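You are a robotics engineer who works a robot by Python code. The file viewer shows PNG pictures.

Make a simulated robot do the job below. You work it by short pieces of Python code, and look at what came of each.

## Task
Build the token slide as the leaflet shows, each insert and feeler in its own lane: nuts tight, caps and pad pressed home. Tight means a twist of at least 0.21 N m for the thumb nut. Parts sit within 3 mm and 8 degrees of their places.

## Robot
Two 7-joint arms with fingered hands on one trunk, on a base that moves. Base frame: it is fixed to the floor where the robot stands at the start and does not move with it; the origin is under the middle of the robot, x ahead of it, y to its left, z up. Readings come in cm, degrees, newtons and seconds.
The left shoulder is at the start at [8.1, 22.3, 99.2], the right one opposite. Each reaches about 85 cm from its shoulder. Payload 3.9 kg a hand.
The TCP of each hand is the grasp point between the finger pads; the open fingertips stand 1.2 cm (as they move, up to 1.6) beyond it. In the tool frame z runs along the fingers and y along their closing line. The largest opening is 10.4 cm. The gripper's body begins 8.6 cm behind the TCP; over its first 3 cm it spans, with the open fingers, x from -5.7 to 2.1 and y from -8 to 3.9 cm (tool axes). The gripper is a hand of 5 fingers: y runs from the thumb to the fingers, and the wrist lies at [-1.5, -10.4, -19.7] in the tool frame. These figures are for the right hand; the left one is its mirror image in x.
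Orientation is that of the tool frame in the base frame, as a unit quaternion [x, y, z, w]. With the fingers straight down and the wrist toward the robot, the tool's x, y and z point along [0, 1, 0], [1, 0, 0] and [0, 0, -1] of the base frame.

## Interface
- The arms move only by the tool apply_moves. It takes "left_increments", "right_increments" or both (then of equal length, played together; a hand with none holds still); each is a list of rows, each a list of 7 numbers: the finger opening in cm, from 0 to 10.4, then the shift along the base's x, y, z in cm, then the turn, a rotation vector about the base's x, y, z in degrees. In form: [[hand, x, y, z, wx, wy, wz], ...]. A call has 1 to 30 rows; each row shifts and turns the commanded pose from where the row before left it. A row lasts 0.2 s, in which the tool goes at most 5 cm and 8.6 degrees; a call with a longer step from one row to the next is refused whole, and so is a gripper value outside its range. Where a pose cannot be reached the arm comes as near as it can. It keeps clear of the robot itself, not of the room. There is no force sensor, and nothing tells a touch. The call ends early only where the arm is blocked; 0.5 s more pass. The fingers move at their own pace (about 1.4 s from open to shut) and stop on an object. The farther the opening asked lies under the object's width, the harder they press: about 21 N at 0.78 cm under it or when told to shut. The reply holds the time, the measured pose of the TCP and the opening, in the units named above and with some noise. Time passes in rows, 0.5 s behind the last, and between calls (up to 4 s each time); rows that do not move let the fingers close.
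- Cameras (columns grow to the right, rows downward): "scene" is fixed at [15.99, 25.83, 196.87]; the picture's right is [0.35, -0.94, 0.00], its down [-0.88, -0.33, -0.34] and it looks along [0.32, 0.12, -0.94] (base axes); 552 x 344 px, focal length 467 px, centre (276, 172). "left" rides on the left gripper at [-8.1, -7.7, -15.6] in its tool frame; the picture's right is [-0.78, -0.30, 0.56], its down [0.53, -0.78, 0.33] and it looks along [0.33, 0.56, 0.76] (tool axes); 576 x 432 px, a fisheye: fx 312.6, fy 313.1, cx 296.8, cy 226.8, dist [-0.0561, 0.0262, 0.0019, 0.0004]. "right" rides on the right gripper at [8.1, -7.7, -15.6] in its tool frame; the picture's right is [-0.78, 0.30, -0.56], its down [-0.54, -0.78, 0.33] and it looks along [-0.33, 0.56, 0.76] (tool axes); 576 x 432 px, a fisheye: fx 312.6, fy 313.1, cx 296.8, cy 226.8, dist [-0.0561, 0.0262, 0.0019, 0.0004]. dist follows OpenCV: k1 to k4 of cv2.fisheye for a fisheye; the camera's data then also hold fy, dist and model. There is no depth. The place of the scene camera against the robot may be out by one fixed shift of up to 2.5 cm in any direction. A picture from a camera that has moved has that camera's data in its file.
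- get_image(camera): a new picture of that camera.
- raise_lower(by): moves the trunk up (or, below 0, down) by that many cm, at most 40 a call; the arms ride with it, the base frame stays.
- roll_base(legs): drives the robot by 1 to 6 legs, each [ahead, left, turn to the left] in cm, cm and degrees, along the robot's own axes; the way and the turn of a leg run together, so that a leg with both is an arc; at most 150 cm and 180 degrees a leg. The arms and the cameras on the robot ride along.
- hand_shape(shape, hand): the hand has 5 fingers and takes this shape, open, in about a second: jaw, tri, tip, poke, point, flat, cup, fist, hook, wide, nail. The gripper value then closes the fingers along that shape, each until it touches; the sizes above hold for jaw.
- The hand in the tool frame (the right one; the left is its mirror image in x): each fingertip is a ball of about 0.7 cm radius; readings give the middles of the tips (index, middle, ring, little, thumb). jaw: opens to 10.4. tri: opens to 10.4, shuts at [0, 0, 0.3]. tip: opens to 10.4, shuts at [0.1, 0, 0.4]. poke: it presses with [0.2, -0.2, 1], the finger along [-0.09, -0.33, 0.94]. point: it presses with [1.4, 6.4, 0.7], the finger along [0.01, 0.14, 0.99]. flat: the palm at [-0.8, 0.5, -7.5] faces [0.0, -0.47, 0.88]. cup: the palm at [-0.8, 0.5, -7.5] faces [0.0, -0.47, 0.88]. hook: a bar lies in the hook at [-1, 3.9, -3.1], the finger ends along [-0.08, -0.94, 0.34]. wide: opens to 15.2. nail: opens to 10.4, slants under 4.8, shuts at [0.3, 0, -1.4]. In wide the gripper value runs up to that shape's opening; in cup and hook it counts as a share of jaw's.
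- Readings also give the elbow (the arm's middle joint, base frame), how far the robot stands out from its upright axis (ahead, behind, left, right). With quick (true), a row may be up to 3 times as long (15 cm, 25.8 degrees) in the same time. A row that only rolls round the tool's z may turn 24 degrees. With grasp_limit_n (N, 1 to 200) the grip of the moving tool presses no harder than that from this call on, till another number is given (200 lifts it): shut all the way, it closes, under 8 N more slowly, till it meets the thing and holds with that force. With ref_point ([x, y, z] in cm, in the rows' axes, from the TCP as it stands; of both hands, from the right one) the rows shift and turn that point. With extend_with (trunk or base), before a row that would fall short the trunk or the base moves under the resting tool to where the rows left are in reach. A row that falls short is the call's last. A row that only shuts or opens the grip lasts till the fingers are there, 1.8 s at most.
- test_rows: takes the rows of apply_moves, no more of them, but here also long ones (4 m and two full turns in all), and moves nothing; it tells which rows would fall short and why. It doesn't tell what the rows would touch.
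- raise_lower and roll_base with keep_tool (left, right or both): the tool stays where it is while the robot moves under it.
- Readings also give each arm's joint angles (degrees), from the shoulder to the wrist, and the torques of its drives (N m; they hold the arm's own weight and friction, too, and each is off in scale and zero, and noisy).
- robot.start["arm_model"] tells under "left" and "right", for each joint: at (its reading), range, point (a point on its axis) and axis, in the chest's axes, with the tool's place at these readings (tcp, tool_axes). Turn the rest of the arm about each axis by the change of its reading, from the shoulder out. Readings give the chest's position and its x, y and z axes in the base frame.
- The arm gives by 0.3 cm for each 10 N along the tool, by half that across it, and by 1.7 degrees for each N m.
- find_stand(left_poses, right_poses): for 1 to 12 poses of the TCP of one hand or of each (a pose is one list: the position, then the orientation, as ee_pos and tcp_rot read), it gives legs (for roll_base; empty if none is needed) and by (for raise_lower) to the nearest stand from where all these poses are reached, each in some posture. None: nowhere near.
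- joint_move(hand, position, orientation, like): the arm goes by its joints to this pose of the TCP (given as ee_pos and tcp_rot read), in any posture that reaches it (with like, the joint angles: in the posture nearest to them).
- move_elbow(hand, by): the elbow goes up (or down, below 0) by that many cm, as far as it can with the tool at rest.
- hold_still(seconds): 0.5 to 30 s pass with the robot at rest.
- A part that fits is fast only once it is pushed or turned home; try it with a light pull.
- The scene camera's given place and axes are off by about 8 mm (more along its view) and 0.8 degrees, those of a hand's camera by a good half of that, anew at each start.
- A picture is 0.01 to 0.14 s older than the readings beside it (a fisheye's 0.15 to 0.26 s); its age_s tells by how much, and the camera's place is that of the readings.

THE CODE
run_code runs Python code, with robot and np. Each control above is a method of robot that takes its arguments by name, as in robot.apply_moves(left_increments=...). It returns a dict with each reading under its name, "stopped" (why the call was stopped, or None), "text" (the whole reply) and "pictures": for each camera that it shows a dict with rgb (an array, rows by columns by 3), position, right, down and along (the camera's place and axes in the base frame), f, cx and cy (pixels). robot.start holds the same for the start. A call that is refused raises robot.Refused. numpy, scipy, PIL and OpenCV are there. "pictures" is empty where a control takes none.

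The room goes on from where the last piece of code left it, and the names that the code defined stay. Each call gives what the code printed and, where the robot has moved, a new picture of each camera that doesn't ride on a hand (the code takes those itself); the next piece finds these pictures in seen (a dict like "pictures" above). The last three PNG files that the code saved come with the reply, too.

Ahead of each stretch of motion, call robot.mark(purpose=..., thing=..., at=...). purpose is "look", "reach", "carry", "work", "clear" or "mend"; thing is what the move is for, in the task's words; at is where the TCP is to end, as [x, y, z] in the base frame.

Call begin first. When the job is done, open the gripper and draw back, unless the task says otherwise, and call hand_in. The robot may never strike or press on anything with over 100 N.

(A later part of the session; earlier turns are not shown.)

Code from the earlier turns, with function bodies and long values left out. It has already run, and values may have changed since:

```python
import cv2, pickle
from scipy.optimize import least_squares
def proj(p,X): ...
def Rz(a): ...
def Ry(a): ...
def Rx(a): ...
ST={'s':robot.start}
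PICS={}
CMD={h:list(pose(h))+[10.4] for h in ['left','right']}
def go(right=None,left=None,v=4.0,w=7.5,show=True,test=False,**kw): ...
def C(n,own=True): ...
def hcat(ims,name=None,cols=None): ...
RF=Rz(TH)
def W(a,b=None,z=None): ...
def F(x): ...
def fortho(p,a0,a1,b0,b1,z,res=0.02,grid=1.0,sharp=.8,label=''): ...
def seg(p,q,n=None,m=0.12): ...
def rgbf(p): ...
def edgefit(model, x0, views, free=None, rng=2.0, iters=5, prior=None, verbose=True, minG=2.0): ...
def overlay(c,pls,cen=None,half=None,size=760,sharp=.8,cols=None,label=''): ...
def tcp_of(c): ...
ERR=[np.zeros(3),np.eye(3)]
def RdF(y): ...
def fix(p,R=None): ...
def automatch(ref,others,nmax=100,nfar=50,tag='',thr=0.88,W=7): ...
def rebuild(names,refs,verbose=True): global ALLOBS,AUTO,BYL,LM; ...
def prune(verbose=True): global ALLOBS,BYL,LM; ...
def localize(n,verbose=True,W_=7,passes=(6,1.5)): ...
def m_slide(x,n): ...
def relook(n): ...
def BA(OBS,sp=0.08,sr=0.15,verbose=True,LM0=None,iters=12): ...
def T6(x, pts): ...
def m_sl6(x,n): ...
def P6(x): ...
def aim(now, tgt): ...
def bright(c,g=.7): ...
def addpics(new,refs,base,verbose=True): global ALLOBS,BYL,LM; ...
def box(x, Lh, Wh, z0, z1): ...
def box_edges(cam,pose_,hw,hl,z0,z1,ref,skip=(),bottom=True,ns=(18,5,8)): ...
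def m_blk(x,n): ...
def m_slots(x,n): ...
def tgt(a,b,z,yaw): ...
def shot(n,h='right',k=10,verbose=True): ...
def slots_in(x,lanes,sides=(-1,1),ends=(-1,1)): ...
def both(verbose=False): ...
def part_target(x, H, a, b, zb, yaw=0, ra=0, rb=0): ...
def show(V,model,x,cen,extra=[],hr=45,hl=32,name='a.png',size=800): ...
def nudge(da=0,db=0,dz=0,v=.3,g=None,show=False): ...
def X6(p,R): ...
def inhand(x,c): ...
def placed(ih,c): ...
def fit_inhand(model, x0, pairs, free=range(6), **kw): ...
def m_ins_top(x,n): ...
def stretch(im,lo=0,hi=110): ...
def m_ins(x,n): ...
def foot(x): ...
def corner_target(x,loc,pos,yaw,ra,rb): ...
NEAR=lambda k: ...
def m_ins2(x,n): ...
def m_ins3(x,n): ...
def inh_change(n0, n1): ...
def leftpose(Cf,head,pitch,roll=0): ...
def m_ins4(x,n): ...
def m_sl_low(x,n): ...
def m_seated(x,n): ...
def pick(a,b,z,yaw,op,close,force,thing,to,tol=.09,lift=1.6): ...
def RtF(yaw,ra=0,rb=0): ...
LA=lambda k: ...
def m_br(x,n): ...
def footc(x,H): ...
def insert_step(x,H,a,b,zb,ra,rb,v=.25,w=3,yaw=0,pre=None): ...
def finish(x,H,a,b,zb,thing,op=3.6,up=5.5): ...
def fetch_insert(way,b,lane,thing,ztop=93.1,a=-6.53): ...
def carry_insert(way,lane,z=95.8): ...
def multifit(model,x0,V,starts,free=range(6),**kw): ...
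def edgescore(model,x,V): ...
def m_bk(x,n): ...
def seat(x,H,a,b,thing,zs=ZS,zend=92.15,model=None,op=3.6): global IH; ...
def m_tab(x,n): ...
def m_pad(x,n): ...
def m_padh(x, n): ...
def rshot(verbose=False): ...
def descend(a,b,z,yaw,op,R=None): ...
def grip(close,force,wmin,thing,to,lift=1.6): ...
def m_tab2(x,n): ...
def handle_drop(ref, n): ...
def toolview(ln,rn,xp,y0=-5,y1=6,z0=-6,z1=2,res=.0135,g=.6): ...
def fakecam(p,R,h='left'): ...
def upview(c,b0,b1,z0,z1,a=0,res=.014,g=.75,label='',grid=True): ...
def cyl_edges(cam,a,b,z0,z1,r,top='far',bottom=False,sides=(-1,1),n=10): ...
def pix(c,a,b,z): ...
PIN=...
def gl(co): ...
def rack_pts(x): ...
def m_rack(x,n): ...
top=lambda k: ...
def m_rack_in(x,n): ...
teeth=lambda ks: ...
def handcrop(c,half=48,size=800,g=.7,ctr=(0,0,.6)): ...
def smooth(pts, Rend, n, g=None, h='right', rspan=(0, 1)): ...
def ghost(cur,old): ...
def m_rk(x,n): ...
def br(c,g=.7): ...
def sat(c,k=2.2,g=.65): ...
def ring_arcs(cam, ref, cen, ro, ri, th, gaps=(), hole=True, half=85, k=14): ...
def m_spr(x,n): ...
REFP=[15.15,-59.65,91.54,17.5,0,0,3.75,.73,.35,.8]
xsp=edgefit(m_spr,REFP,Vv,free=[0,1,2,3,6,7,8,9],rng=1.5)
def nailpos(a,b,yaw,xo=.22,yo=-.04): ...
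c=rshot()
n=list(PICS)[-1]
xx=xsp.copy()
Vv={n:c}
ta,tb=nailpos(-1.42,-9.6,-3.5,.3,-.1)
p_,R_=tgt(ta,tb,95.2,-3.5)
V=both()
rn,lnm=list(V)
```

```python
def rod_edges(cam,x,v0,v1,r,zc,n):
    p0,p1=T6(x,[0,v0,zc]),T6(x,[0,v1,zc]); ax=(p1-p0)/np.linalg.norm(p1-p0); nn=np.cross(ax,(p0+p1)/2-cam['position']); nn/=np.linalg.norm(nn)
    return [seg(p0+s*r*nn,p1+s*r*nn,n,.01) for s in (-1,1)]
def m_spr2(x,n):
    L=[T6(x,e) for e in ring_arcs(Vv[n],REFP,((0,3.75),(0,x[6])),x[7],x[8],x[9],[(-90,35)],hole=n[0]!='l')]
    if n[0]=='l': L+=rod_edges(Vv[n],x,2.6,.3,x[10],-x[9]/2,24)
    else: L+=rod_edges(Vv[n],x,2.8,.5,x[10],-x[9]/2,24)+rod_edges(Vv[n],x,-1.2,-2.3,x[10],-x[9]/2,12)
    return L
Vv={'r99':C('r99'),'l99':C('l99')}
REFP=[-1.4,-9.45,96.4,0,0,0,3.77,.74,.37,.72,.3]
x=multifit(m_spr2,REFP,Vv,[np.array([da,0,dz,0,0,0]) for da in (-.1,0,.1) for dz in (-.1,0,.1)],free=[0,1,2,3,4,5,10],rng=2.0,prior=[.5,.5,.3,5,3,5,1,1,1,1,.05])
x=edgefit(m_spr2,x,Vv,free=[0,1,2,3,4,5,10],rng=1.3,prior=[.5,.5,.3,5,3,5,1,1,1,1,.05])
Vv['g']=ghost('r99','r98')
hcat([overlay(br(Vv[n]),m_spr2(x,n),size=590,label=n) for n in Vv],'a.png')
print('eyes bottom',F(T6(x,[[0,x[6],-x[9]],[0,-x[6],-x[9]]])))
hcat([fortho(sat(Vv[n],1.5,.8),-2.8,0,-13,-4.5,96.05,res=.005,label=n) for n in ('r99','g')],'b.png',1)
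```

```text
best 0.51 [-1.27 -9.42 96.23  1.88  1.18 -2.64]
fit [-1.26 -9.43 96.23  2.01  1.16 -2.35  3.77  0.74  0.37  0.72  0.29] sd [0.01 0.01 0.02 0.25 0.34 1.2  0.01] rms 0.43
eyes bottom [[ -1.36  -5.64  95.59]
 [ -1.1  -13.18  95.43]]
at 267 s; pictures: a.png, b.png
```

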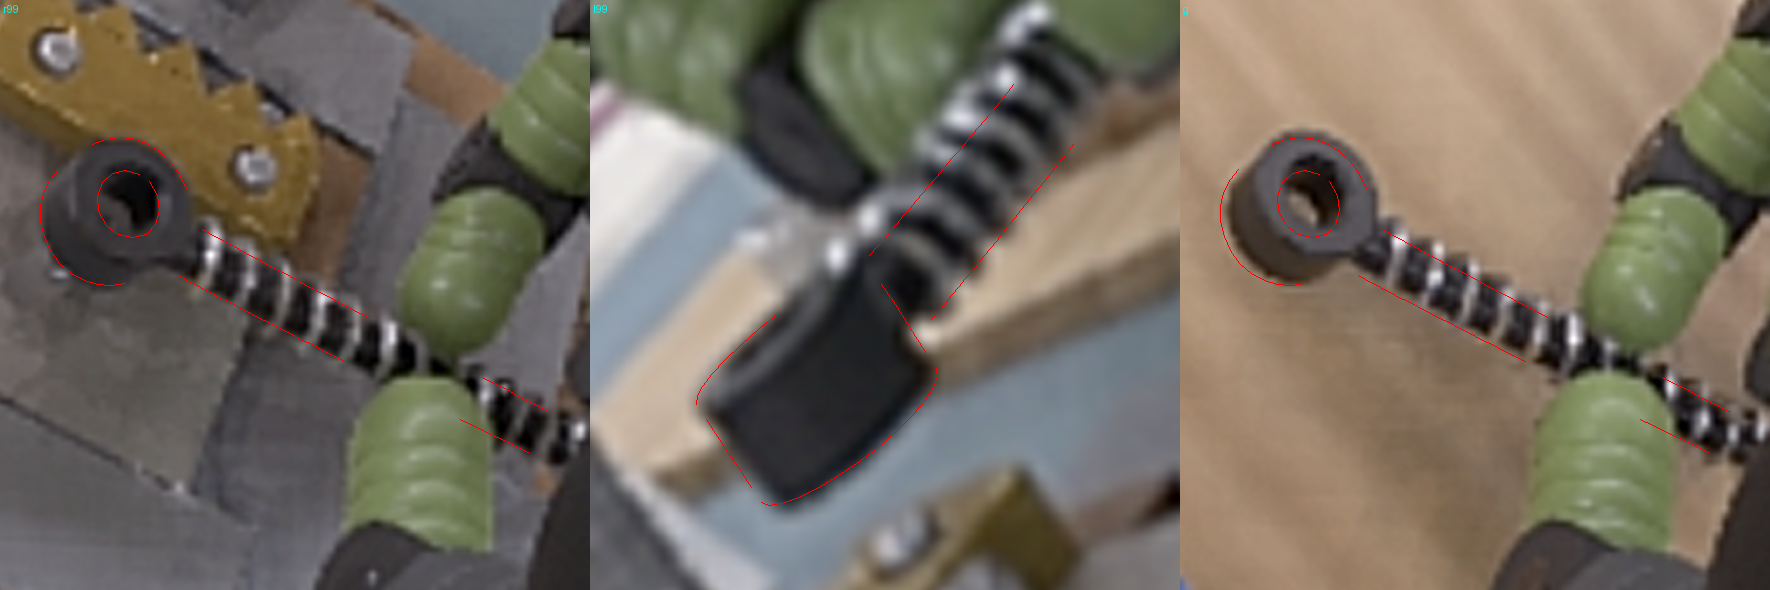

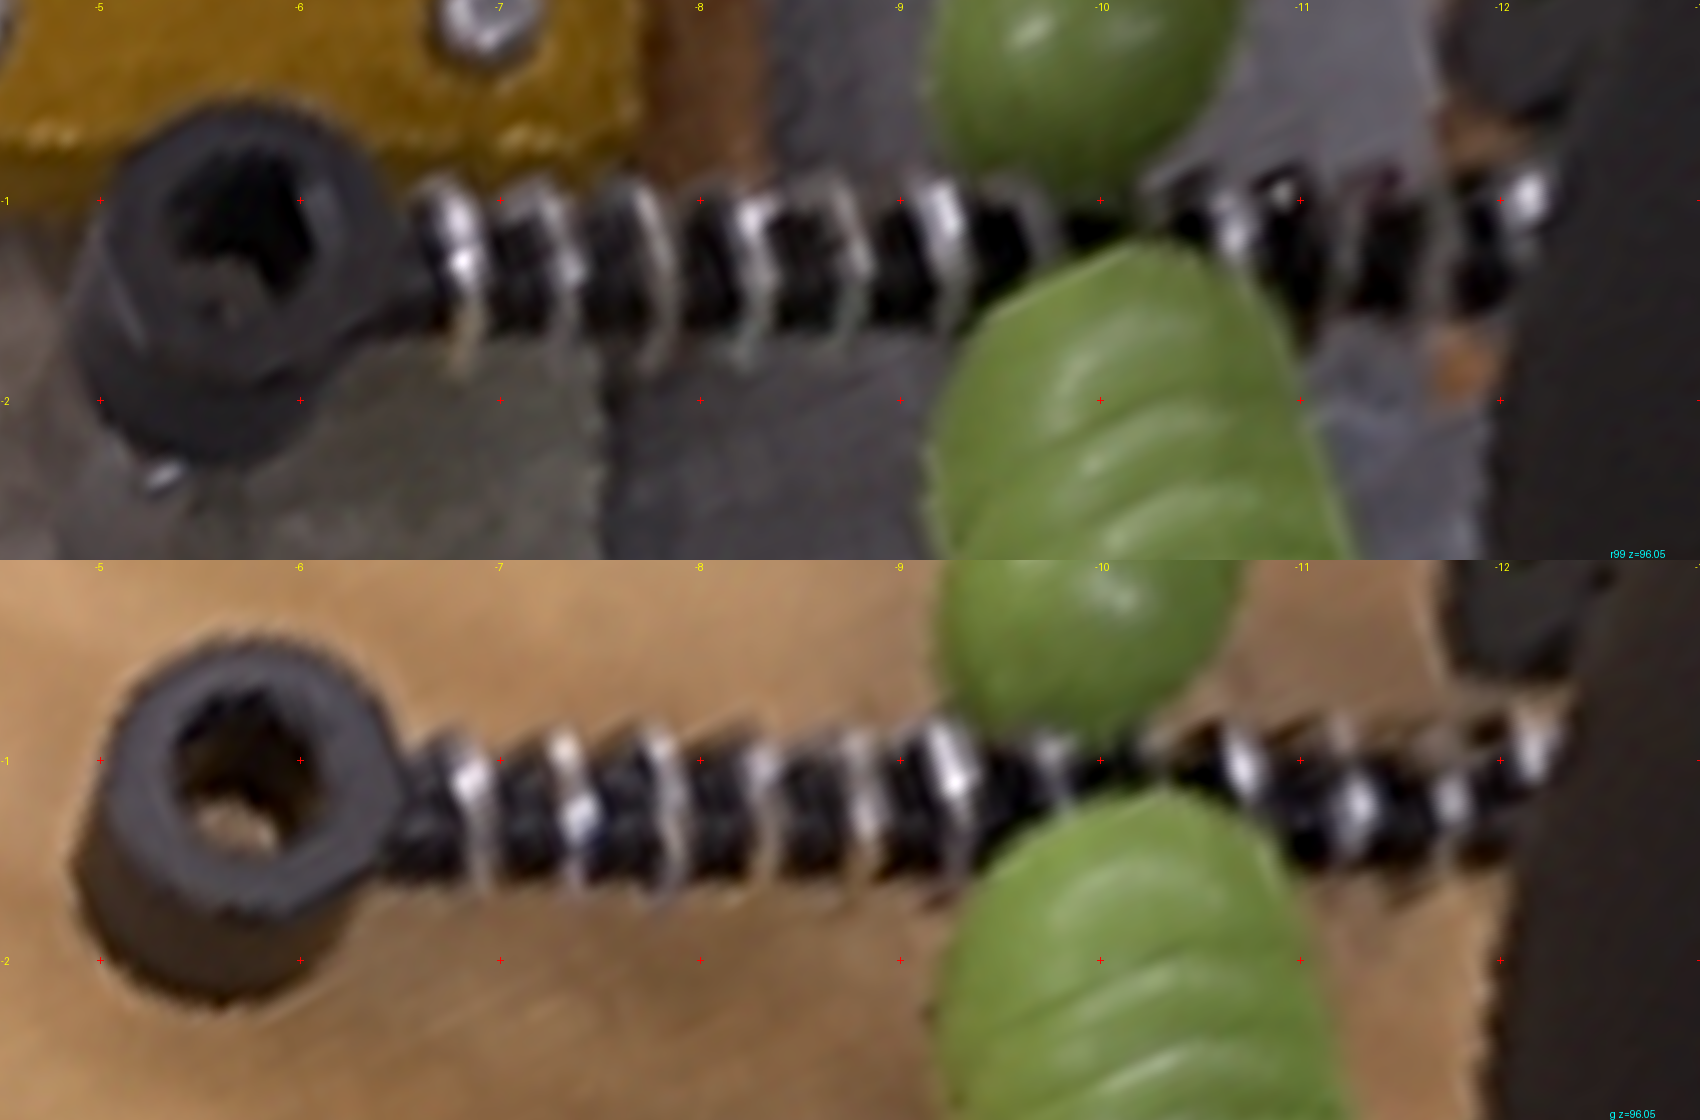

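```python
from scipy.ndimage import minimum_filter1d, gaussian_filter1d
def rod_off(cam,x,vs,half=.5):
    p0,p1=T6(x,[0,1,-x[9]/2]),T6(x,[0,-1,-x[9]/2]); ax=(p0-p1)/2; out=[]
    g=rgbf(cam).max(2)
    for v in vs:
        c0=T6(x,[0,v,-x[9]/2]); nn=np.cross(ax,c0-cam['position']); nn/=np.linalg.norm(nn)
        t=np.arange(-half-.25,half+.26,.03); s=np.arange(-.6,.61,.02)
        uv=proj(cam,c0+t[:,None,None]*ax+s[None,:,None]*nn).astype(np.float32)
        pr=minimum_filter1d(cv2.remap(g,uv[...,0],uv[...,1],cv2.INTER_CUBIC),17,axis=0)[8:-8].mean(0); d=np.gradient(gaussian_filter1d(np.sqrt(np.maximum(pr,0)),1))
        m=len(s)//2; lo=s[5+np.argmin(d[5:m-4])]; hi=s[m+5+np.argmax(d[m+5:-5])]
        out.append((c0+nn*(lo+hi)/2,nn)); print('  v %.1f lo %.2f hi %.2f'%(v,lo,hi))
    return out
def m_eye(x,n): return [T6(x,e) for e in ring_arcs(Vv[n],REFP,((0,3.75),(0,x[6])),x[7],x[8],x[9],[(-90,35)],hole=n[0]!='l')]
def fit_spring(x,V,vr=(2.4,1.7,1.0,-1.8),vl=(2.3,1.6,.9)):
    global Vv; Vv=V; rn,lnm=list(V)
    for it in range(2):
        x=edgefit(m_eye,x,V,free=[0,1,2,5],rng=1.5,prior=[.5,.5,.3,5,3,5,1,1,1,1,.05])
        e=T6(x,[0,x[6],-x[9]/2]); obs=[(v,)+o for v,o in zip(vr,rod_off(V[rn],x,vr,.25))]+[(v,)+o for v,o in zip(vl,rod_off(V[lnm],x,vl,.25))]
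        def f_(y):
            xx=x.copy(); xx[:5]=y
            return np.r_[(T6(xx,[0,x[6],-x[9]/2])-e)*2,[(T6(xx,[0,v,-x[9]/2])-p)@nn for v,p,nn in obs]]
        r=least_squares(f_,x[:5],loss='soft_l1',f_scale=.03); x=x.copy(); x[:5]=r.x; print(x[:6],np.round(r.fun,2))
    print('eyes bottom',F(T6(x,[[0,x[6],-x[9]],[0,-x[6],-x[9]]]))); return x
x0=x.copy(); x0[2]+=.08; x0[4]=0; x0[3]=1.4; x0[0]=-1.3
x=fit_spring(x0,{'r99':C('r99'),'l99':C('l99')})
hcat([overlay(br(Vv[n]),m_spr2(x,n),size=800,label=n) for n in Vv],'a.png')
```

```text
fit [-1.31 -9.41 96.32  1.4   0.   -2.03  3.77  0.74  0.37  0.72  0.29] sd [0.01 0.01 0.01 1.09] rms 0.29
  v 2.4 lo -0.24 hi 0.24
  v 1.7 lo -0.30 hi 0.24
  v 1.0 lo -0.26 hi 0.24
  v -1.8 lo -0.22 hi 0.20
  v 2.3 lo -0.30 hi 0.32
  v 1.6 lo -0.12 hi 0.32
  v 0.9 lo -0.34 hi 0.16
[-1.3  -9.41 96.33  1.5  -0.19 -2.03] [ 0.    0.   -0.   -0.    0.02  0.   -0.01 -0.01 -0.11  0.08]
fit [-1.3  -9.41 96.33  1.5  -0.19 -2.12  3.77  0.74  0.37  0.72  0.29] sd [0.01 0.01 0.01 1.15] rms 0.29
  v 2.4 lo -0.22 hi 0.24
  v 1.7 lo -0.30 hi 0.24
  v 1.0 lo -0.26 hi 0.26
  v -1.8 lo -0.20 hi 0.22
  v 2.3 lo -0.30 hi 0.34
  v 1.6 lo -0.12 hi 0.34
  v 0.9 lo -0.32 hi 0.16
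[-1.3  -9.41 96.31  1.54 -0.03 -2.12] [ 0.    0.   -0.   -0.01  0.03  0.   -0.01 -0.01 -0.1   0.09]
eyes bottom [[ -1.37  -5.64  95.59]
 [ -1.17 -13.18  95.6 ]]
at 267 s; pictures: a.png
```

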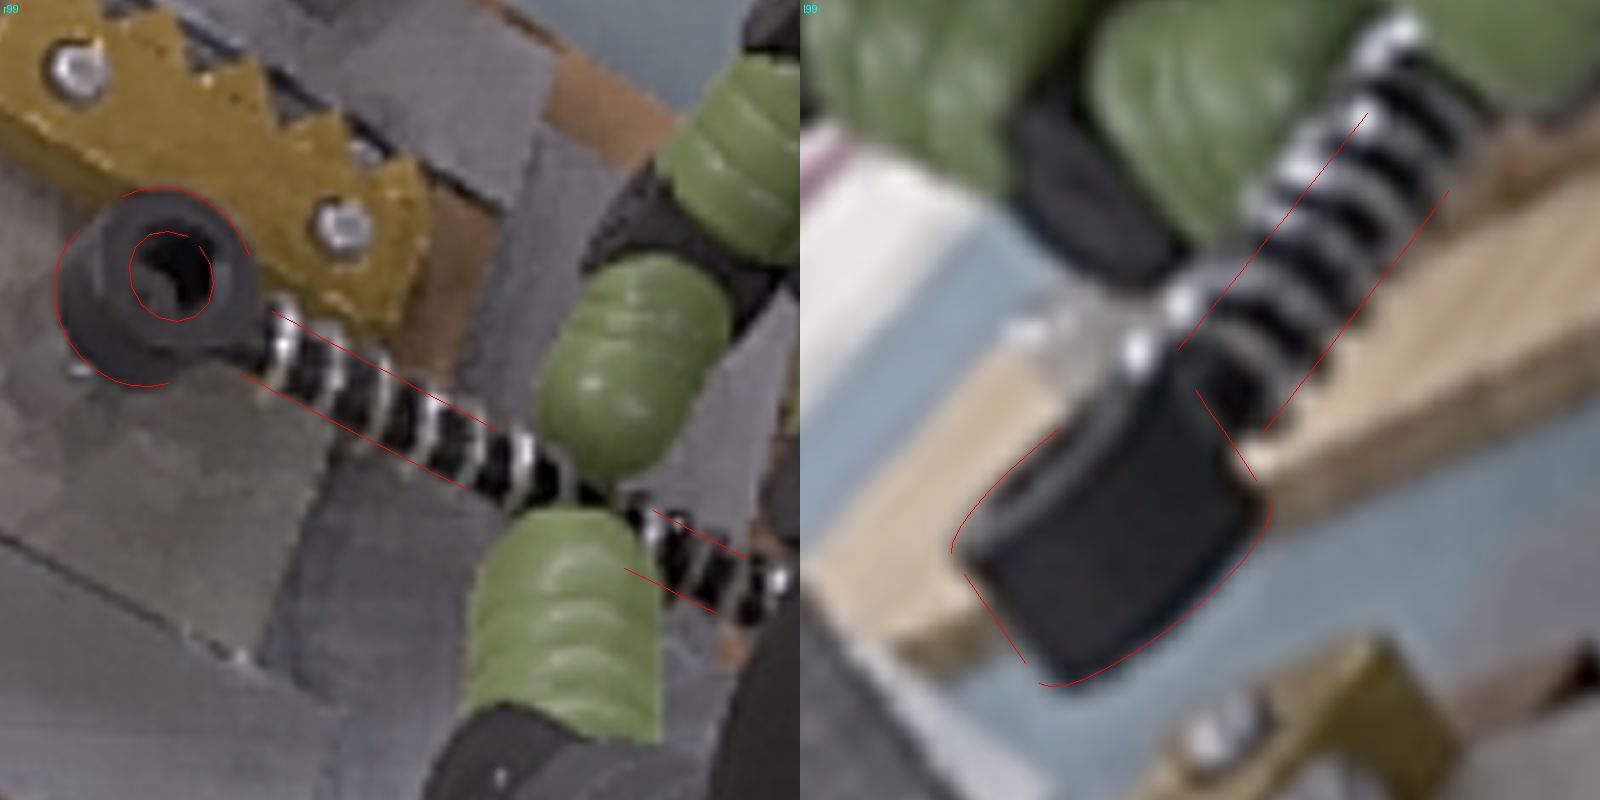

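```python
x[3]=1.3; x[4]=-.5; x[0]=-1.315; x[2]+=.03
IH=inhand(x,C('r99'))
V,x=insert_step(x,.72,-1.43,-9.44,95.0,0,0,v=.3); rn,lnm=list(V)
x2=fit_spring(x,V)
hcat([overlay(br(Vv[n]),m_spr2(x2,n)+sum([cyl_edges(V[n],*PIN[k][:2],93,PIN[k][2],.27) for k in ('post','spin')],[]),size=800,label=n) for n in Vv],'a.png')
```

```text
pic 100 lm 221 173 tcp(F) [-1.4  -9.97 94.51] seen-cmd [-0.01  0.03  0.28] w 0.36
foot [-1.36 -9.42 94.98] angles [-0.24 -0.1  -0.33]
fit [-1.35 -9.44 95.67 -0.24 -0.1   1.45  3.77  0.74  0.37  0.72  0.29] sd [0.02 0.01 0.02 1.87] rms 0.40
  v 2.4 lo -0.24 hi 0.24
  v 1.7 lo -0.30 hi 0.24
  v 1.0 lo -0.26 hi 0.26
  v -1.8 lo -0.40 hi 0.22
  v 2.3 lo -0.34 hi 0.16
  v 1.6 lo -0.40 hi 0.16
  v 0.9 lo -0.32 hi 0.24
[-1.37 -9.42 95.83 -0.48 -2.56  1.45] [-0.01 -0.    0.   -0.02  0.   -0.04  0.02  0.03  0.03 -0.07]
fit [-1.38 -9.42 95.84 -0.48 -2.56  1.02  3.77  0.74  0.37  0.72  0.29] sd [0.02 0.01 0.02 1.61] rms 0.32
  v 2.4 lo -0.22 hi 0.26
  v 1.7 lo -0.28 hi 0.26
  v 1.0 lo -0.22 hi 0.28
  v -1.8 lo -0.32 hi 0.30
  v 2.3 lo -0.30 hi 0.26
  v 1.6 lo -0.32 hi 0.26
  v 0.9 lo -0.20 hi 0.38
[-1.37 -9.42 95.82 -0.32 -2.23  1.02] [-0.   -0.    0.   -0.02  0.01 -0.03  0.01  0.03  0.04 -0.08]
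eyes bottom [[ -1.36  -5.68  94.96]
 [ -1.4  -13.21  95.25]]
at 269 s; pictures: scene, a.png
```

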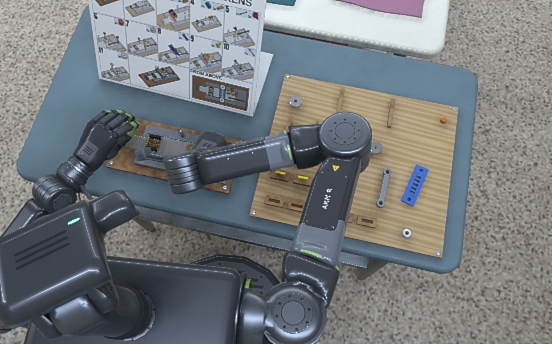

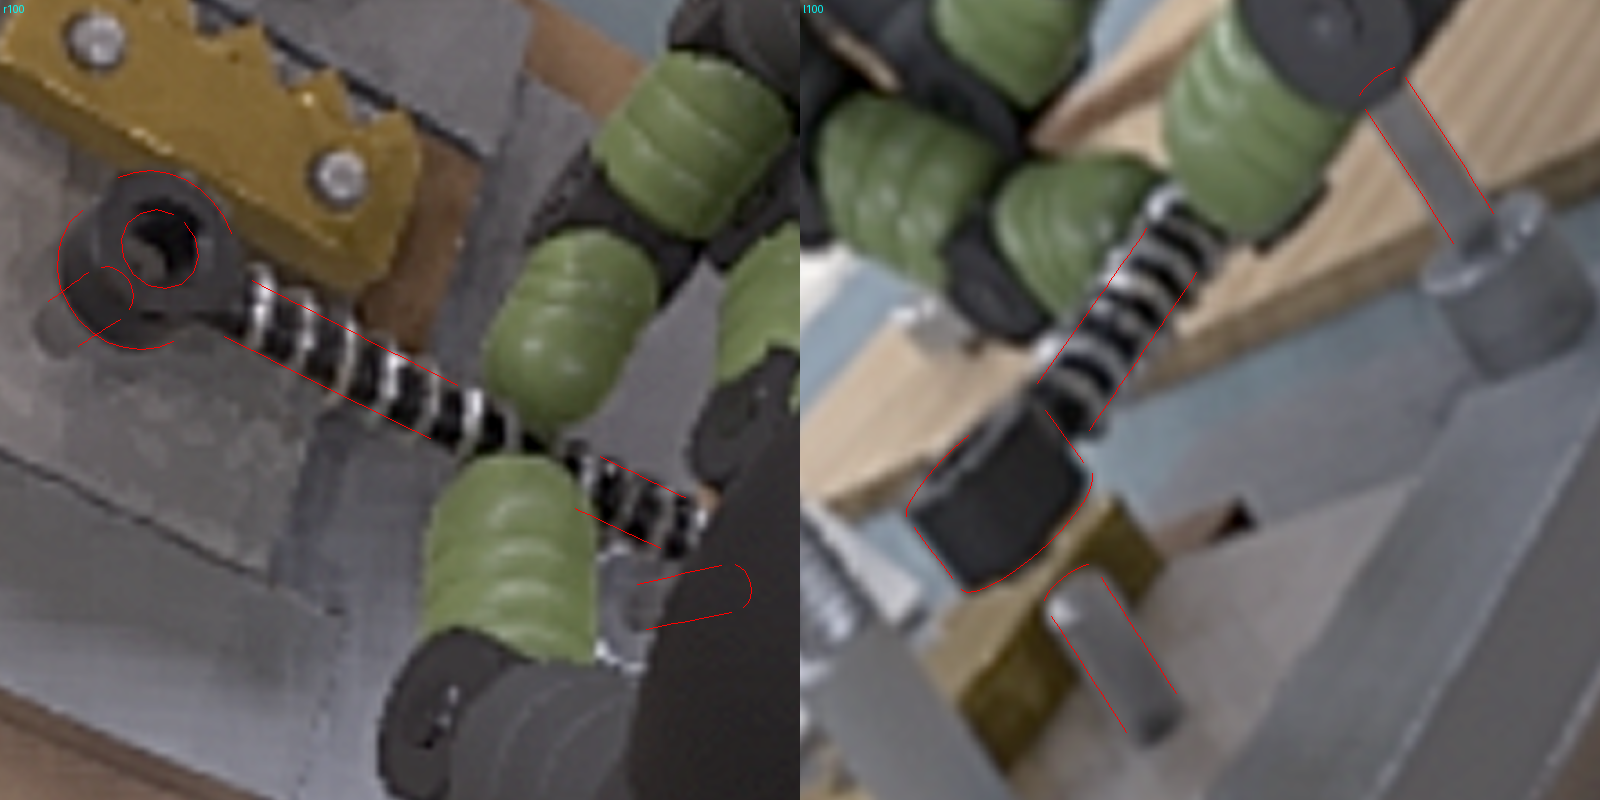

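```python
x=x2.copy(); x[4]=-1.6; x[2]-=.04; x[0]=-1.355; x[3]=-.1; x[5]=0
IH=inhand(x,C('r100'))
robot.mark(purpose='work',thing='spring onto its pin and post',at=list(map(float,W(-1.42,-9.97,93.4))))
V,x=insert_step(x,.72,-1.43,-9.44,94.5,-1,0,v=.15,pre=.5); rn,lnm=list(V)
x2=fit_spring(x,V)
hcat([overlay(br(Vv[n]),m_spr2(x,n)+sum([cyl_edges(V[n],*PIN[k][:2],93,PIN[k][2],.27) for k in ('post','spin')],[]),size=800,label=n) for n in Vv],'a.png')
```

```text
pic 101 lm 176 176 tcp(F) [-1.49 -9.95 93.98] seen-cmd [-0.03  0.05  0.32] w 0.42
foot [-1.45 -9.42 94.54] angles [-0.13 -1.03  0.14]
fit [-1.6  -9.33 95.31 -0.13 -1.03  2.77  3.77  0.74  0.37  0.72  0.29] sd [0.02 0.01 0.03 2.57] rms 0.28
  v 2.4 lo -0.26 hi 0.24
  v 1.7 lo -0.28 hi 0.20
  v 1.0 lo -0.32 hi 0.18
  v -1.8 lo -0.36 hi 0.12
  v 2.3 lo -0.10 hi 0.42
  v 1.6 lo -0.18 hi 0.40
  v 0.9 lo -0.18 hi 0.38
[-1.4  -9.34 95.06  2.92  2.74  2.77] [-0.01 -0.   -0.01 -0.02 -0.    0.01 -0.   -0.09 -0.01  0.03]
fit [-1.41 -9.34 95.08  2.92  2.74  2.76  3.77  0.74  0.37  0.72  0.29] sd [0.02 0.01 0.03 2.5 ] rms 0.26
  v 2.4 lo -0.24 hi 0.28
  v 1.7 lo -0.24 hi 0.26
  v 1.0 lo -0.24 hi 0.24
  v -1.8 lo -0.24 hi 0.24
  v 2.3 lo -0.14 hi 0.38
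  v 1.6 lo -0.26 hi 0.32
  v 0.9 lo -0.28 hi 0.22
[-1.4  -9.34 95.06  3.07  3.01  2.76] [-0.01 -0.   -0.01 -0.01 -0.01  0.    0.   -0.11 -0.02  0.05]
eyes bottom [[ -1.64  -5.55  94.54]
 [ -1.24 -13.07  94.14]]
at 270 s; pictures: scene, a.png
```

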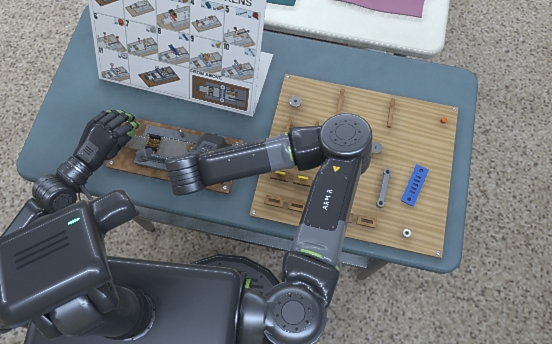

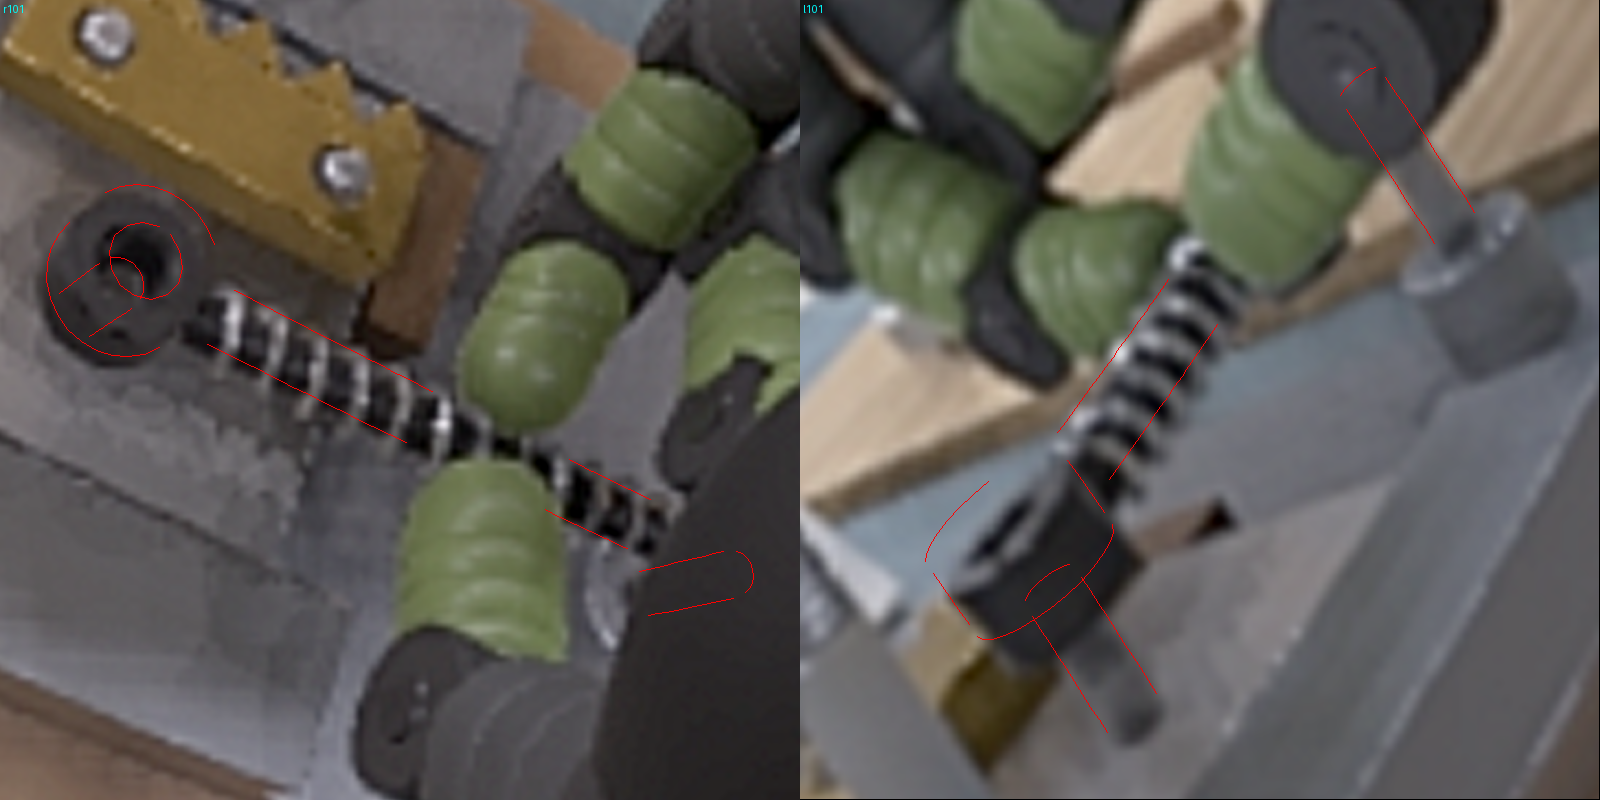

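```python
x0=x.copy(); x0[4]=-5; x0[2]-=.07; x0[0]=-1.43
REFP[2]=95.2
x2=fit_spring(x0,V)
hcat([overlay(br(Vv[n]),m_spr2(x2,n)+sum([cyl_edges(V[n],*PIN[k][:2],93,PIN[k][2],.27) for k in ('post','spin')],[]),size=800,label=n) for n in Vv],'a.png')
upview(V[lnm],-15,-4,92.5,97,-1.42,.0065,label=lnm).save('b.png')
```

```text
fit [-1.49 -9.39 95.22 -0.13 -5.   -0.32  3.77  0.74  0.37  0.72  0.29] sd [0.01 0.01 0.01 1.37] rms 0.37
  v 2.4 lo -0.26 hi 0.26
  v 1.7 lo -0.26 hi 0.26
  v 1.0 lo -0.26 hi 0.24
  v -1.8 lo -0.22 hi 0.24
  v 2.3 lo -0.26 hi 0.22
  v 1.6 lo -0.36 hi 0.24
  v 0.9 lo -0.28 hi 0.30
[-1.51 -9.38 95.26 -0.46 -5.56 -0.32] [ 0.    0.    0.01 -0.    0.    0.01 -0.01  0.01  0.04 -0.03]
fit [-1.51 -9.38 95.26 -0.46 -5.56  0.31  3.77  0.74  0.37  0.72  0.29] sd [0.02 0.01 0.02 1.46] rms 0.36
  v 2.4 lo -0.26 hi 0.26
  v 1.7 lo -0.26 hi 0.24
  v 1.0 lo -0.26 hi 0.24
  v -1.8 lo -0.22 hi 0.24
  v 2.3 lo -0.26 hi 0.24
  v 1.6 lo -0.34 hi 0.26
  v 0.9 lo -0.26 hi 0.32
[-1.51 -9.38 95.26 -0.52 -5.53  0.31] [ 0.01  0.    0.01 -0.    0.01  0.01 -0.01  0.01  0.04 -0.03]
eyes bottom [[ -1.48  -5.7   94.18]
 [ -1.55 -13.2   94.9 ]]
at 270 s; pictures: a.png, b.png
```

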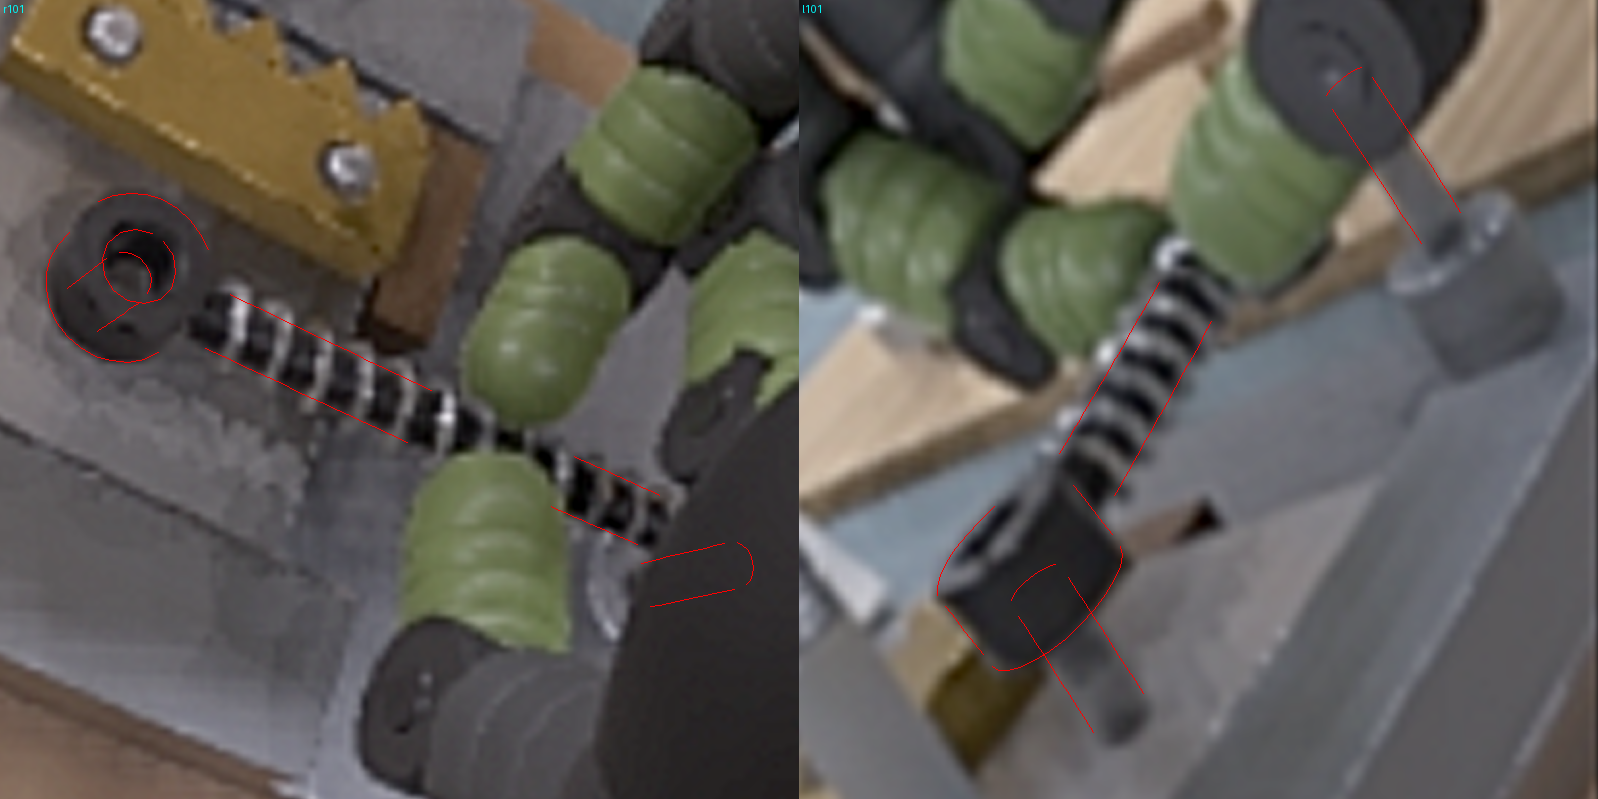

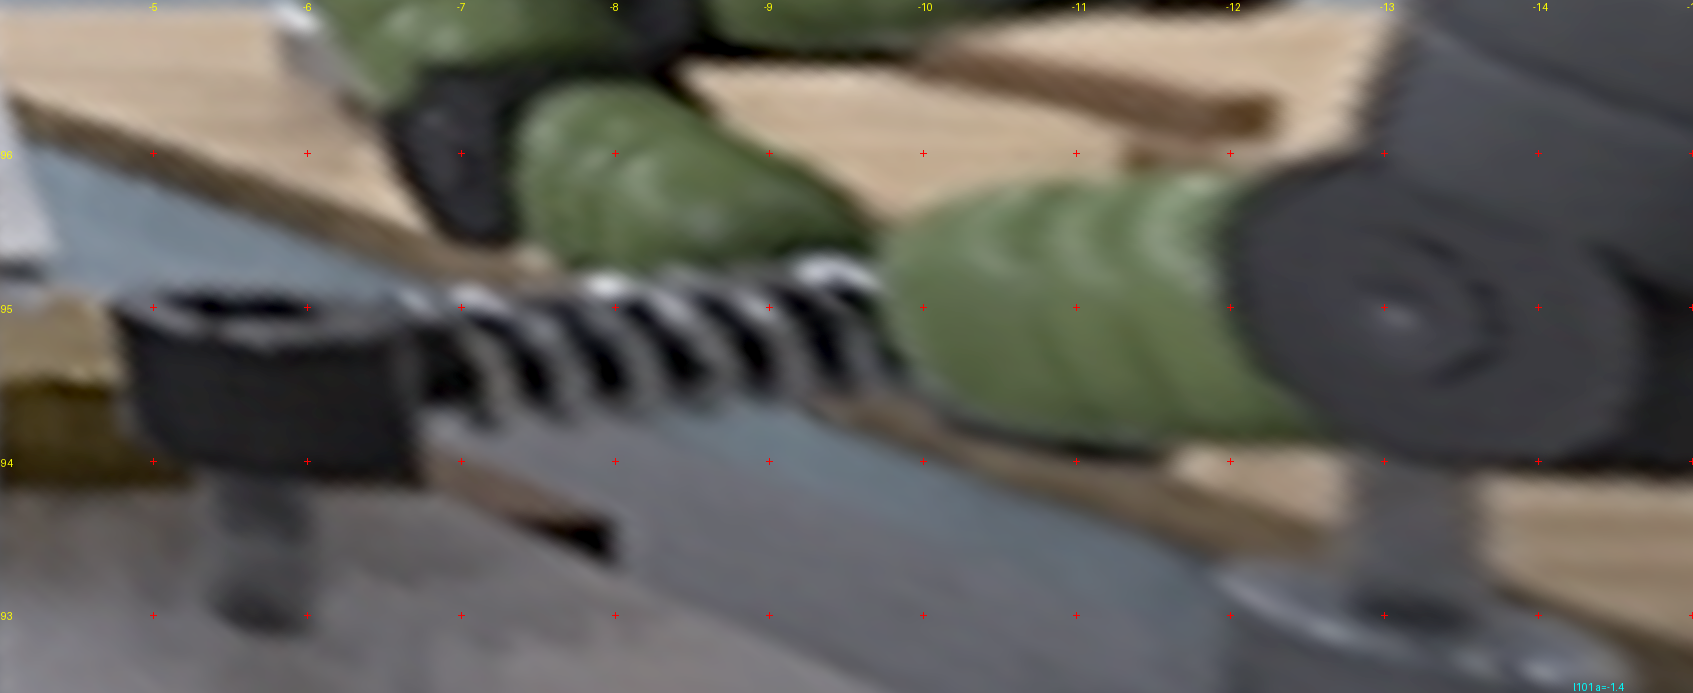

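```python
def swing(pivF,deg,d=(0,0,0),n=3,axis='z'):
    D=RF@{'z':Rz,'a':Rx,'b':Ry}[axis](deg)@RF.T; pv=W(*pivF); t=CMD['right'][0]+ERR[0]
    p_=pv+D@(t-pv)-ERR[0]+RF@np.array(d,float); L=max(np.linalg.norm(p_-CMD['right'][0]),1e-3)
    return go(right=[(p_,D@CMD['right'][1],None,L/n)],show=False)
swing((-1.45,-5.7,94.5),1.5,(0.02,0,0))
V=both(); rn,lnm=list(V)
x0=x2.copy(); x0[3]+=1.2; x0[0]+=.08
x2=fit_spring(x0,V)
hcat([overlay(br(Vv[n]),m_spr2(x2,n)+sum([cyl_edges(V[n],*PIN[k][:2],93,PIN[k][2],.27) for k in ('post','spin')],[]),size=800,label=n) for n in Vv],'a.png')
```

```text
pic 102 lm 191 174 tcp(F) [-1.38 -9.89 93.93] seen-cmd [-0.05  0.1   0.26] w 0.42
fit [-1.35 -9.33 95.24  0.68 -5.53  0.62  3.77  0.74  0.37  0.72  0.29] sd [0.02 0.01 0.02 1.43] rms 0.31
  v 2.4 lo -0.34 hi 0.28
  v 1.7 lo -0.22 hi 0.28
  v 1.0 lo -0.20 hi 0.28
  v -1.8 lo -0.14 hi 0.34
  v 2.3 lo -0.24 hi 0.36
  v 1.6 lo -0.32 hi 0.28
  v 0.9 lo -0.22 hi 0.34
[-1.39 -9.34 95.18 -0.02 -4.66  0.62] [ 0.01  0.    0.    0.05  0.    0.   -0.01 -0.04  0.06 -0.01]
fit [-1.4  -9.33 95.19 -0.02 -4.66 -0.06  3.77  0.74  0.37  0.72  0.29] sd [0.02 0.01 0.01 1.37] rms 0.34
  v 2.4 lo -0.38 hi 0.24
  v 1.7 lo -0.26 hi 0.24
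  v 1.0 lo -0.24 hi 0.22
  v -1.8 lo -0.24 hi 0.24
  v 2.3 lo -0.26 hi 0.34
  v 1.6 lo -0.36 hi 0.24
  v 0.9 lo -0.28 hi 0.28
[-1.4  -9.33 95.19 -0.01 -4.74 -0.06] [ 0.01  0.    0.    0.06  0.    0.   -0.01 -0.05  0.05 -0.01]
eyes bottom [[ -1.4   -5.63  94.16]
 [ -1.4  -13.15  94.79]]
at 272 s; pictures: scene, a.png
```

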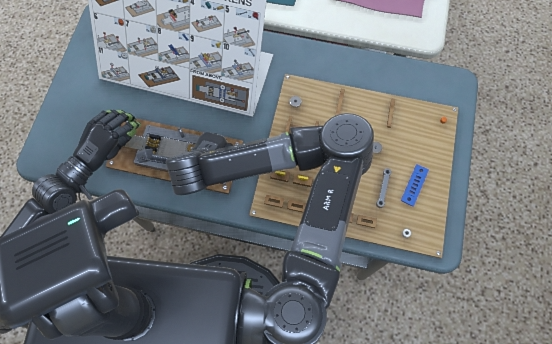

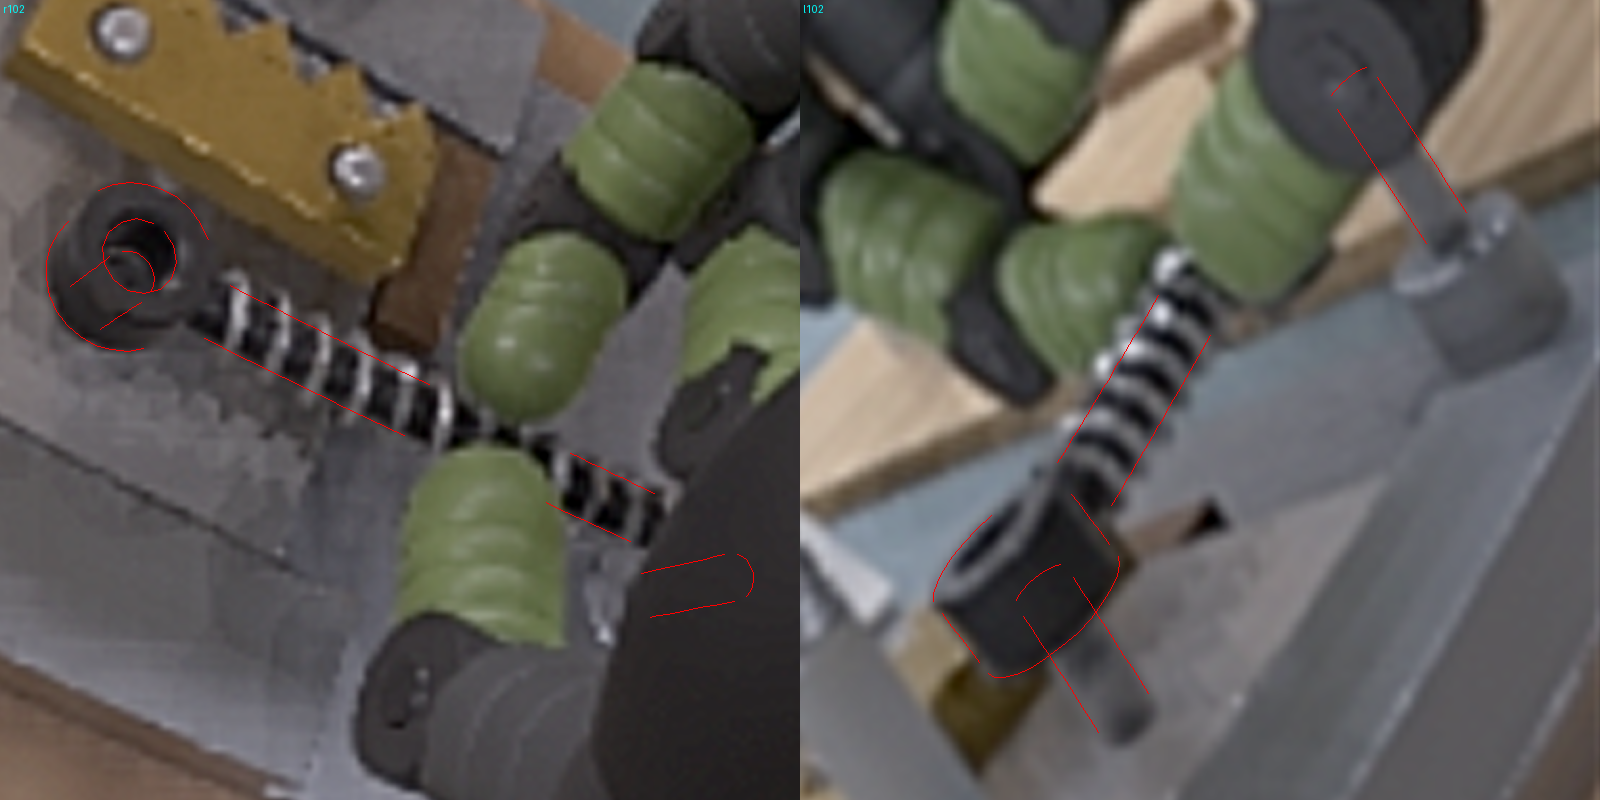

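```python
swing((-1.4,-9.4,94.85),2.5,(-0.01,-.07,-.27),n=4,axis='a')
V=both(); rn,lnm=list(V)
x0=x2.copy(); x0[4]+=2.0; x0[2]-=.27; x0[1]-=.05
x2=fit_spring(x0,V)
hcat([overlay(br(Vv[n]),m_spr2(x2,n)+sum([cyl_edges(V[n],*PIN[k][:2],93,PIN[k][2],.27) for k in ('post','spin')],[]),size=800,label=n) for n in Vv],'a.png')
```

```text
pic 103 lm 185 175 tcp(F) [ -1.36 -10.01  93.71] seen-cmd [-0.02  0.02  0.33] w 0.42
fit [-1.53 -9.36 95.03 -0.01 -2.74 -2.29  3.77  0.74  0.37  0.72  0.29] sd [0.03 0.02 0.02 2.24] rms 0.43
  v 2.4 lo -0.44 hi 0.10
  v 1.7 lo -0.42 hi 0.10
  v 1.0 lo -0.40 hi 0.10
  v -1.8 lo -0.28 hi 0.18
  v 2.3 lo -0.42 hi 0.10
  v 1.6 lo -0.20 hi 0.18
  v 0.9 lo -0.30 hi 0.30
[-1.35 -9.37 94.97  2.3  -1.68 -2.29] [ 0.05  0.    0.02  0.1   0.07  0.04 -0.14  0.14 -0.   -0.01]
fit [-1.39 -9.36 94.97  2.3  -1.68 -1.75  3.77  0.74  0.37  0.72  0.29] sd [0.02 0.02 0.02 2.04] rms 0.42
  v 2.4 lo -0.40 hi 0.10
  v 1.7 lo -0.38 hi 0.12
  v 1.0 lo -0.32 hi 0.16
  v -1.8 lo -0.14 hi 0.34
  v 2.3 lo -0.44 hi 0.10
  v 1.6 lo -0.20 hi 0.18
  v 0.9 lo -0.32 hi 0.32
[-1.34 -9.36 94.96  2.75 -1.37 -1.75] [ 0.05  0.01  0.02  0.12  0.09  0.04 -0.16  0.15 -0.   -0.01]
eyes bottom [[ -1.5   -5.61  94.15]
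 [ -1.13 -13.14  94.33]]
at 273 s; pictures: scene, a.png
```

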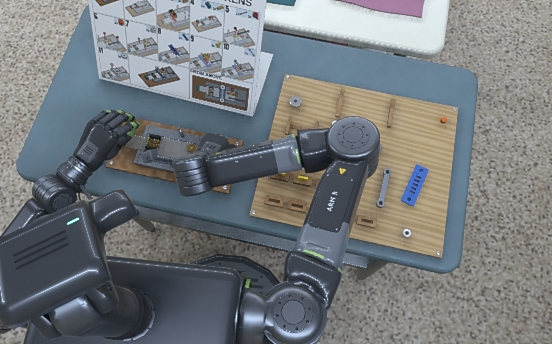

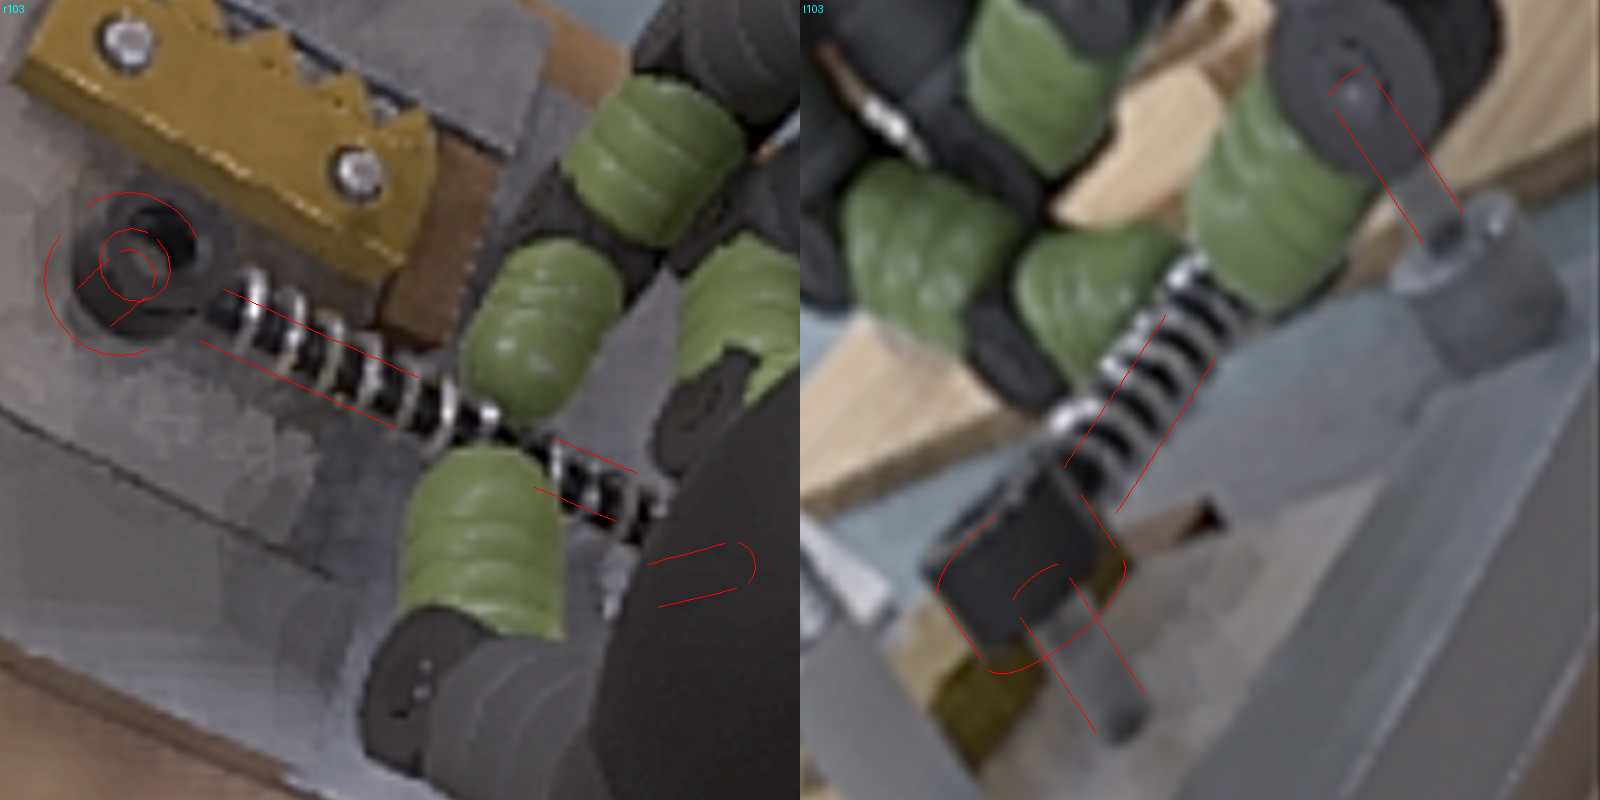

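```python
x0=x2.copy(); x0[:6]=[-1.35,-9.45,95.0,-.8,2.8,6]
x2=fit_spring(x0,V)
hcat([overlay(br(Vv[n]),m_spr2(x2,n)+sum([cyl_edges(V[n],*PIN[k][:2],93,PIN[k][2],.27) for k in ('post','spin')],[]),size=800,label=n) for n in Vv],'a.png')
```

```text
fit [-1.37 -9.54 94.87 -0.8   2.8   0.17  3.77  0.74  0.37  0.72  0.29] sd [0.02 0.01 0.02 1.46] rms 0.35
  v 2.4 lo -0.26 hi 0.22
  v 1.7 lo -0.28 hi 0.20
  v 1.0 lo -0.30 hi 0.18
  v -1.8 lo -0.30 hi 0.14
  v 2.3 lo -0.28 hi 0.18
  v 1.6 lo -0.14 hi 0.22
  v 0.9 lo -0.32 hi 0.24
[-1.32 -9.54 94.89  0.01  2.46  0.17] [ 0.    0.    0.   -0.    0.01  0.01 -0.01  0.03 -0.06  0.01]
fit [-1.33 -9.54 94.89  0.01  2.46 -0.53  3.77  0.74  0.37  0.72  0.29] sd [0.01 0.01 0.01 1.31] rms 0.33
  v 2.4 lo -0.24 hi 0.24
  v 1.7 lo -0.26 hi 0.22
  v 1.0 lo -0.26 hi 0.22
  v -1.8 lo -0.22 hi 0.22
  v 2.3 lo -0.28 hi 0.20
  v 1.6 lo -0.12 hi 0.26
  v 0.9 lo -0.30 hi 0.26
[-1.32 -9.54 94.9   0.03  2.32 -0.53] [ 0.01  0.    0.   -0.01  0.01  0.01 -0.01  0.03 -0.08  0.01]
eyes bottom [[ -1.32  -5.74  94.34]
 [ -1.32 -13.27  94.03]]
at 273 s; pictures: a.png
```

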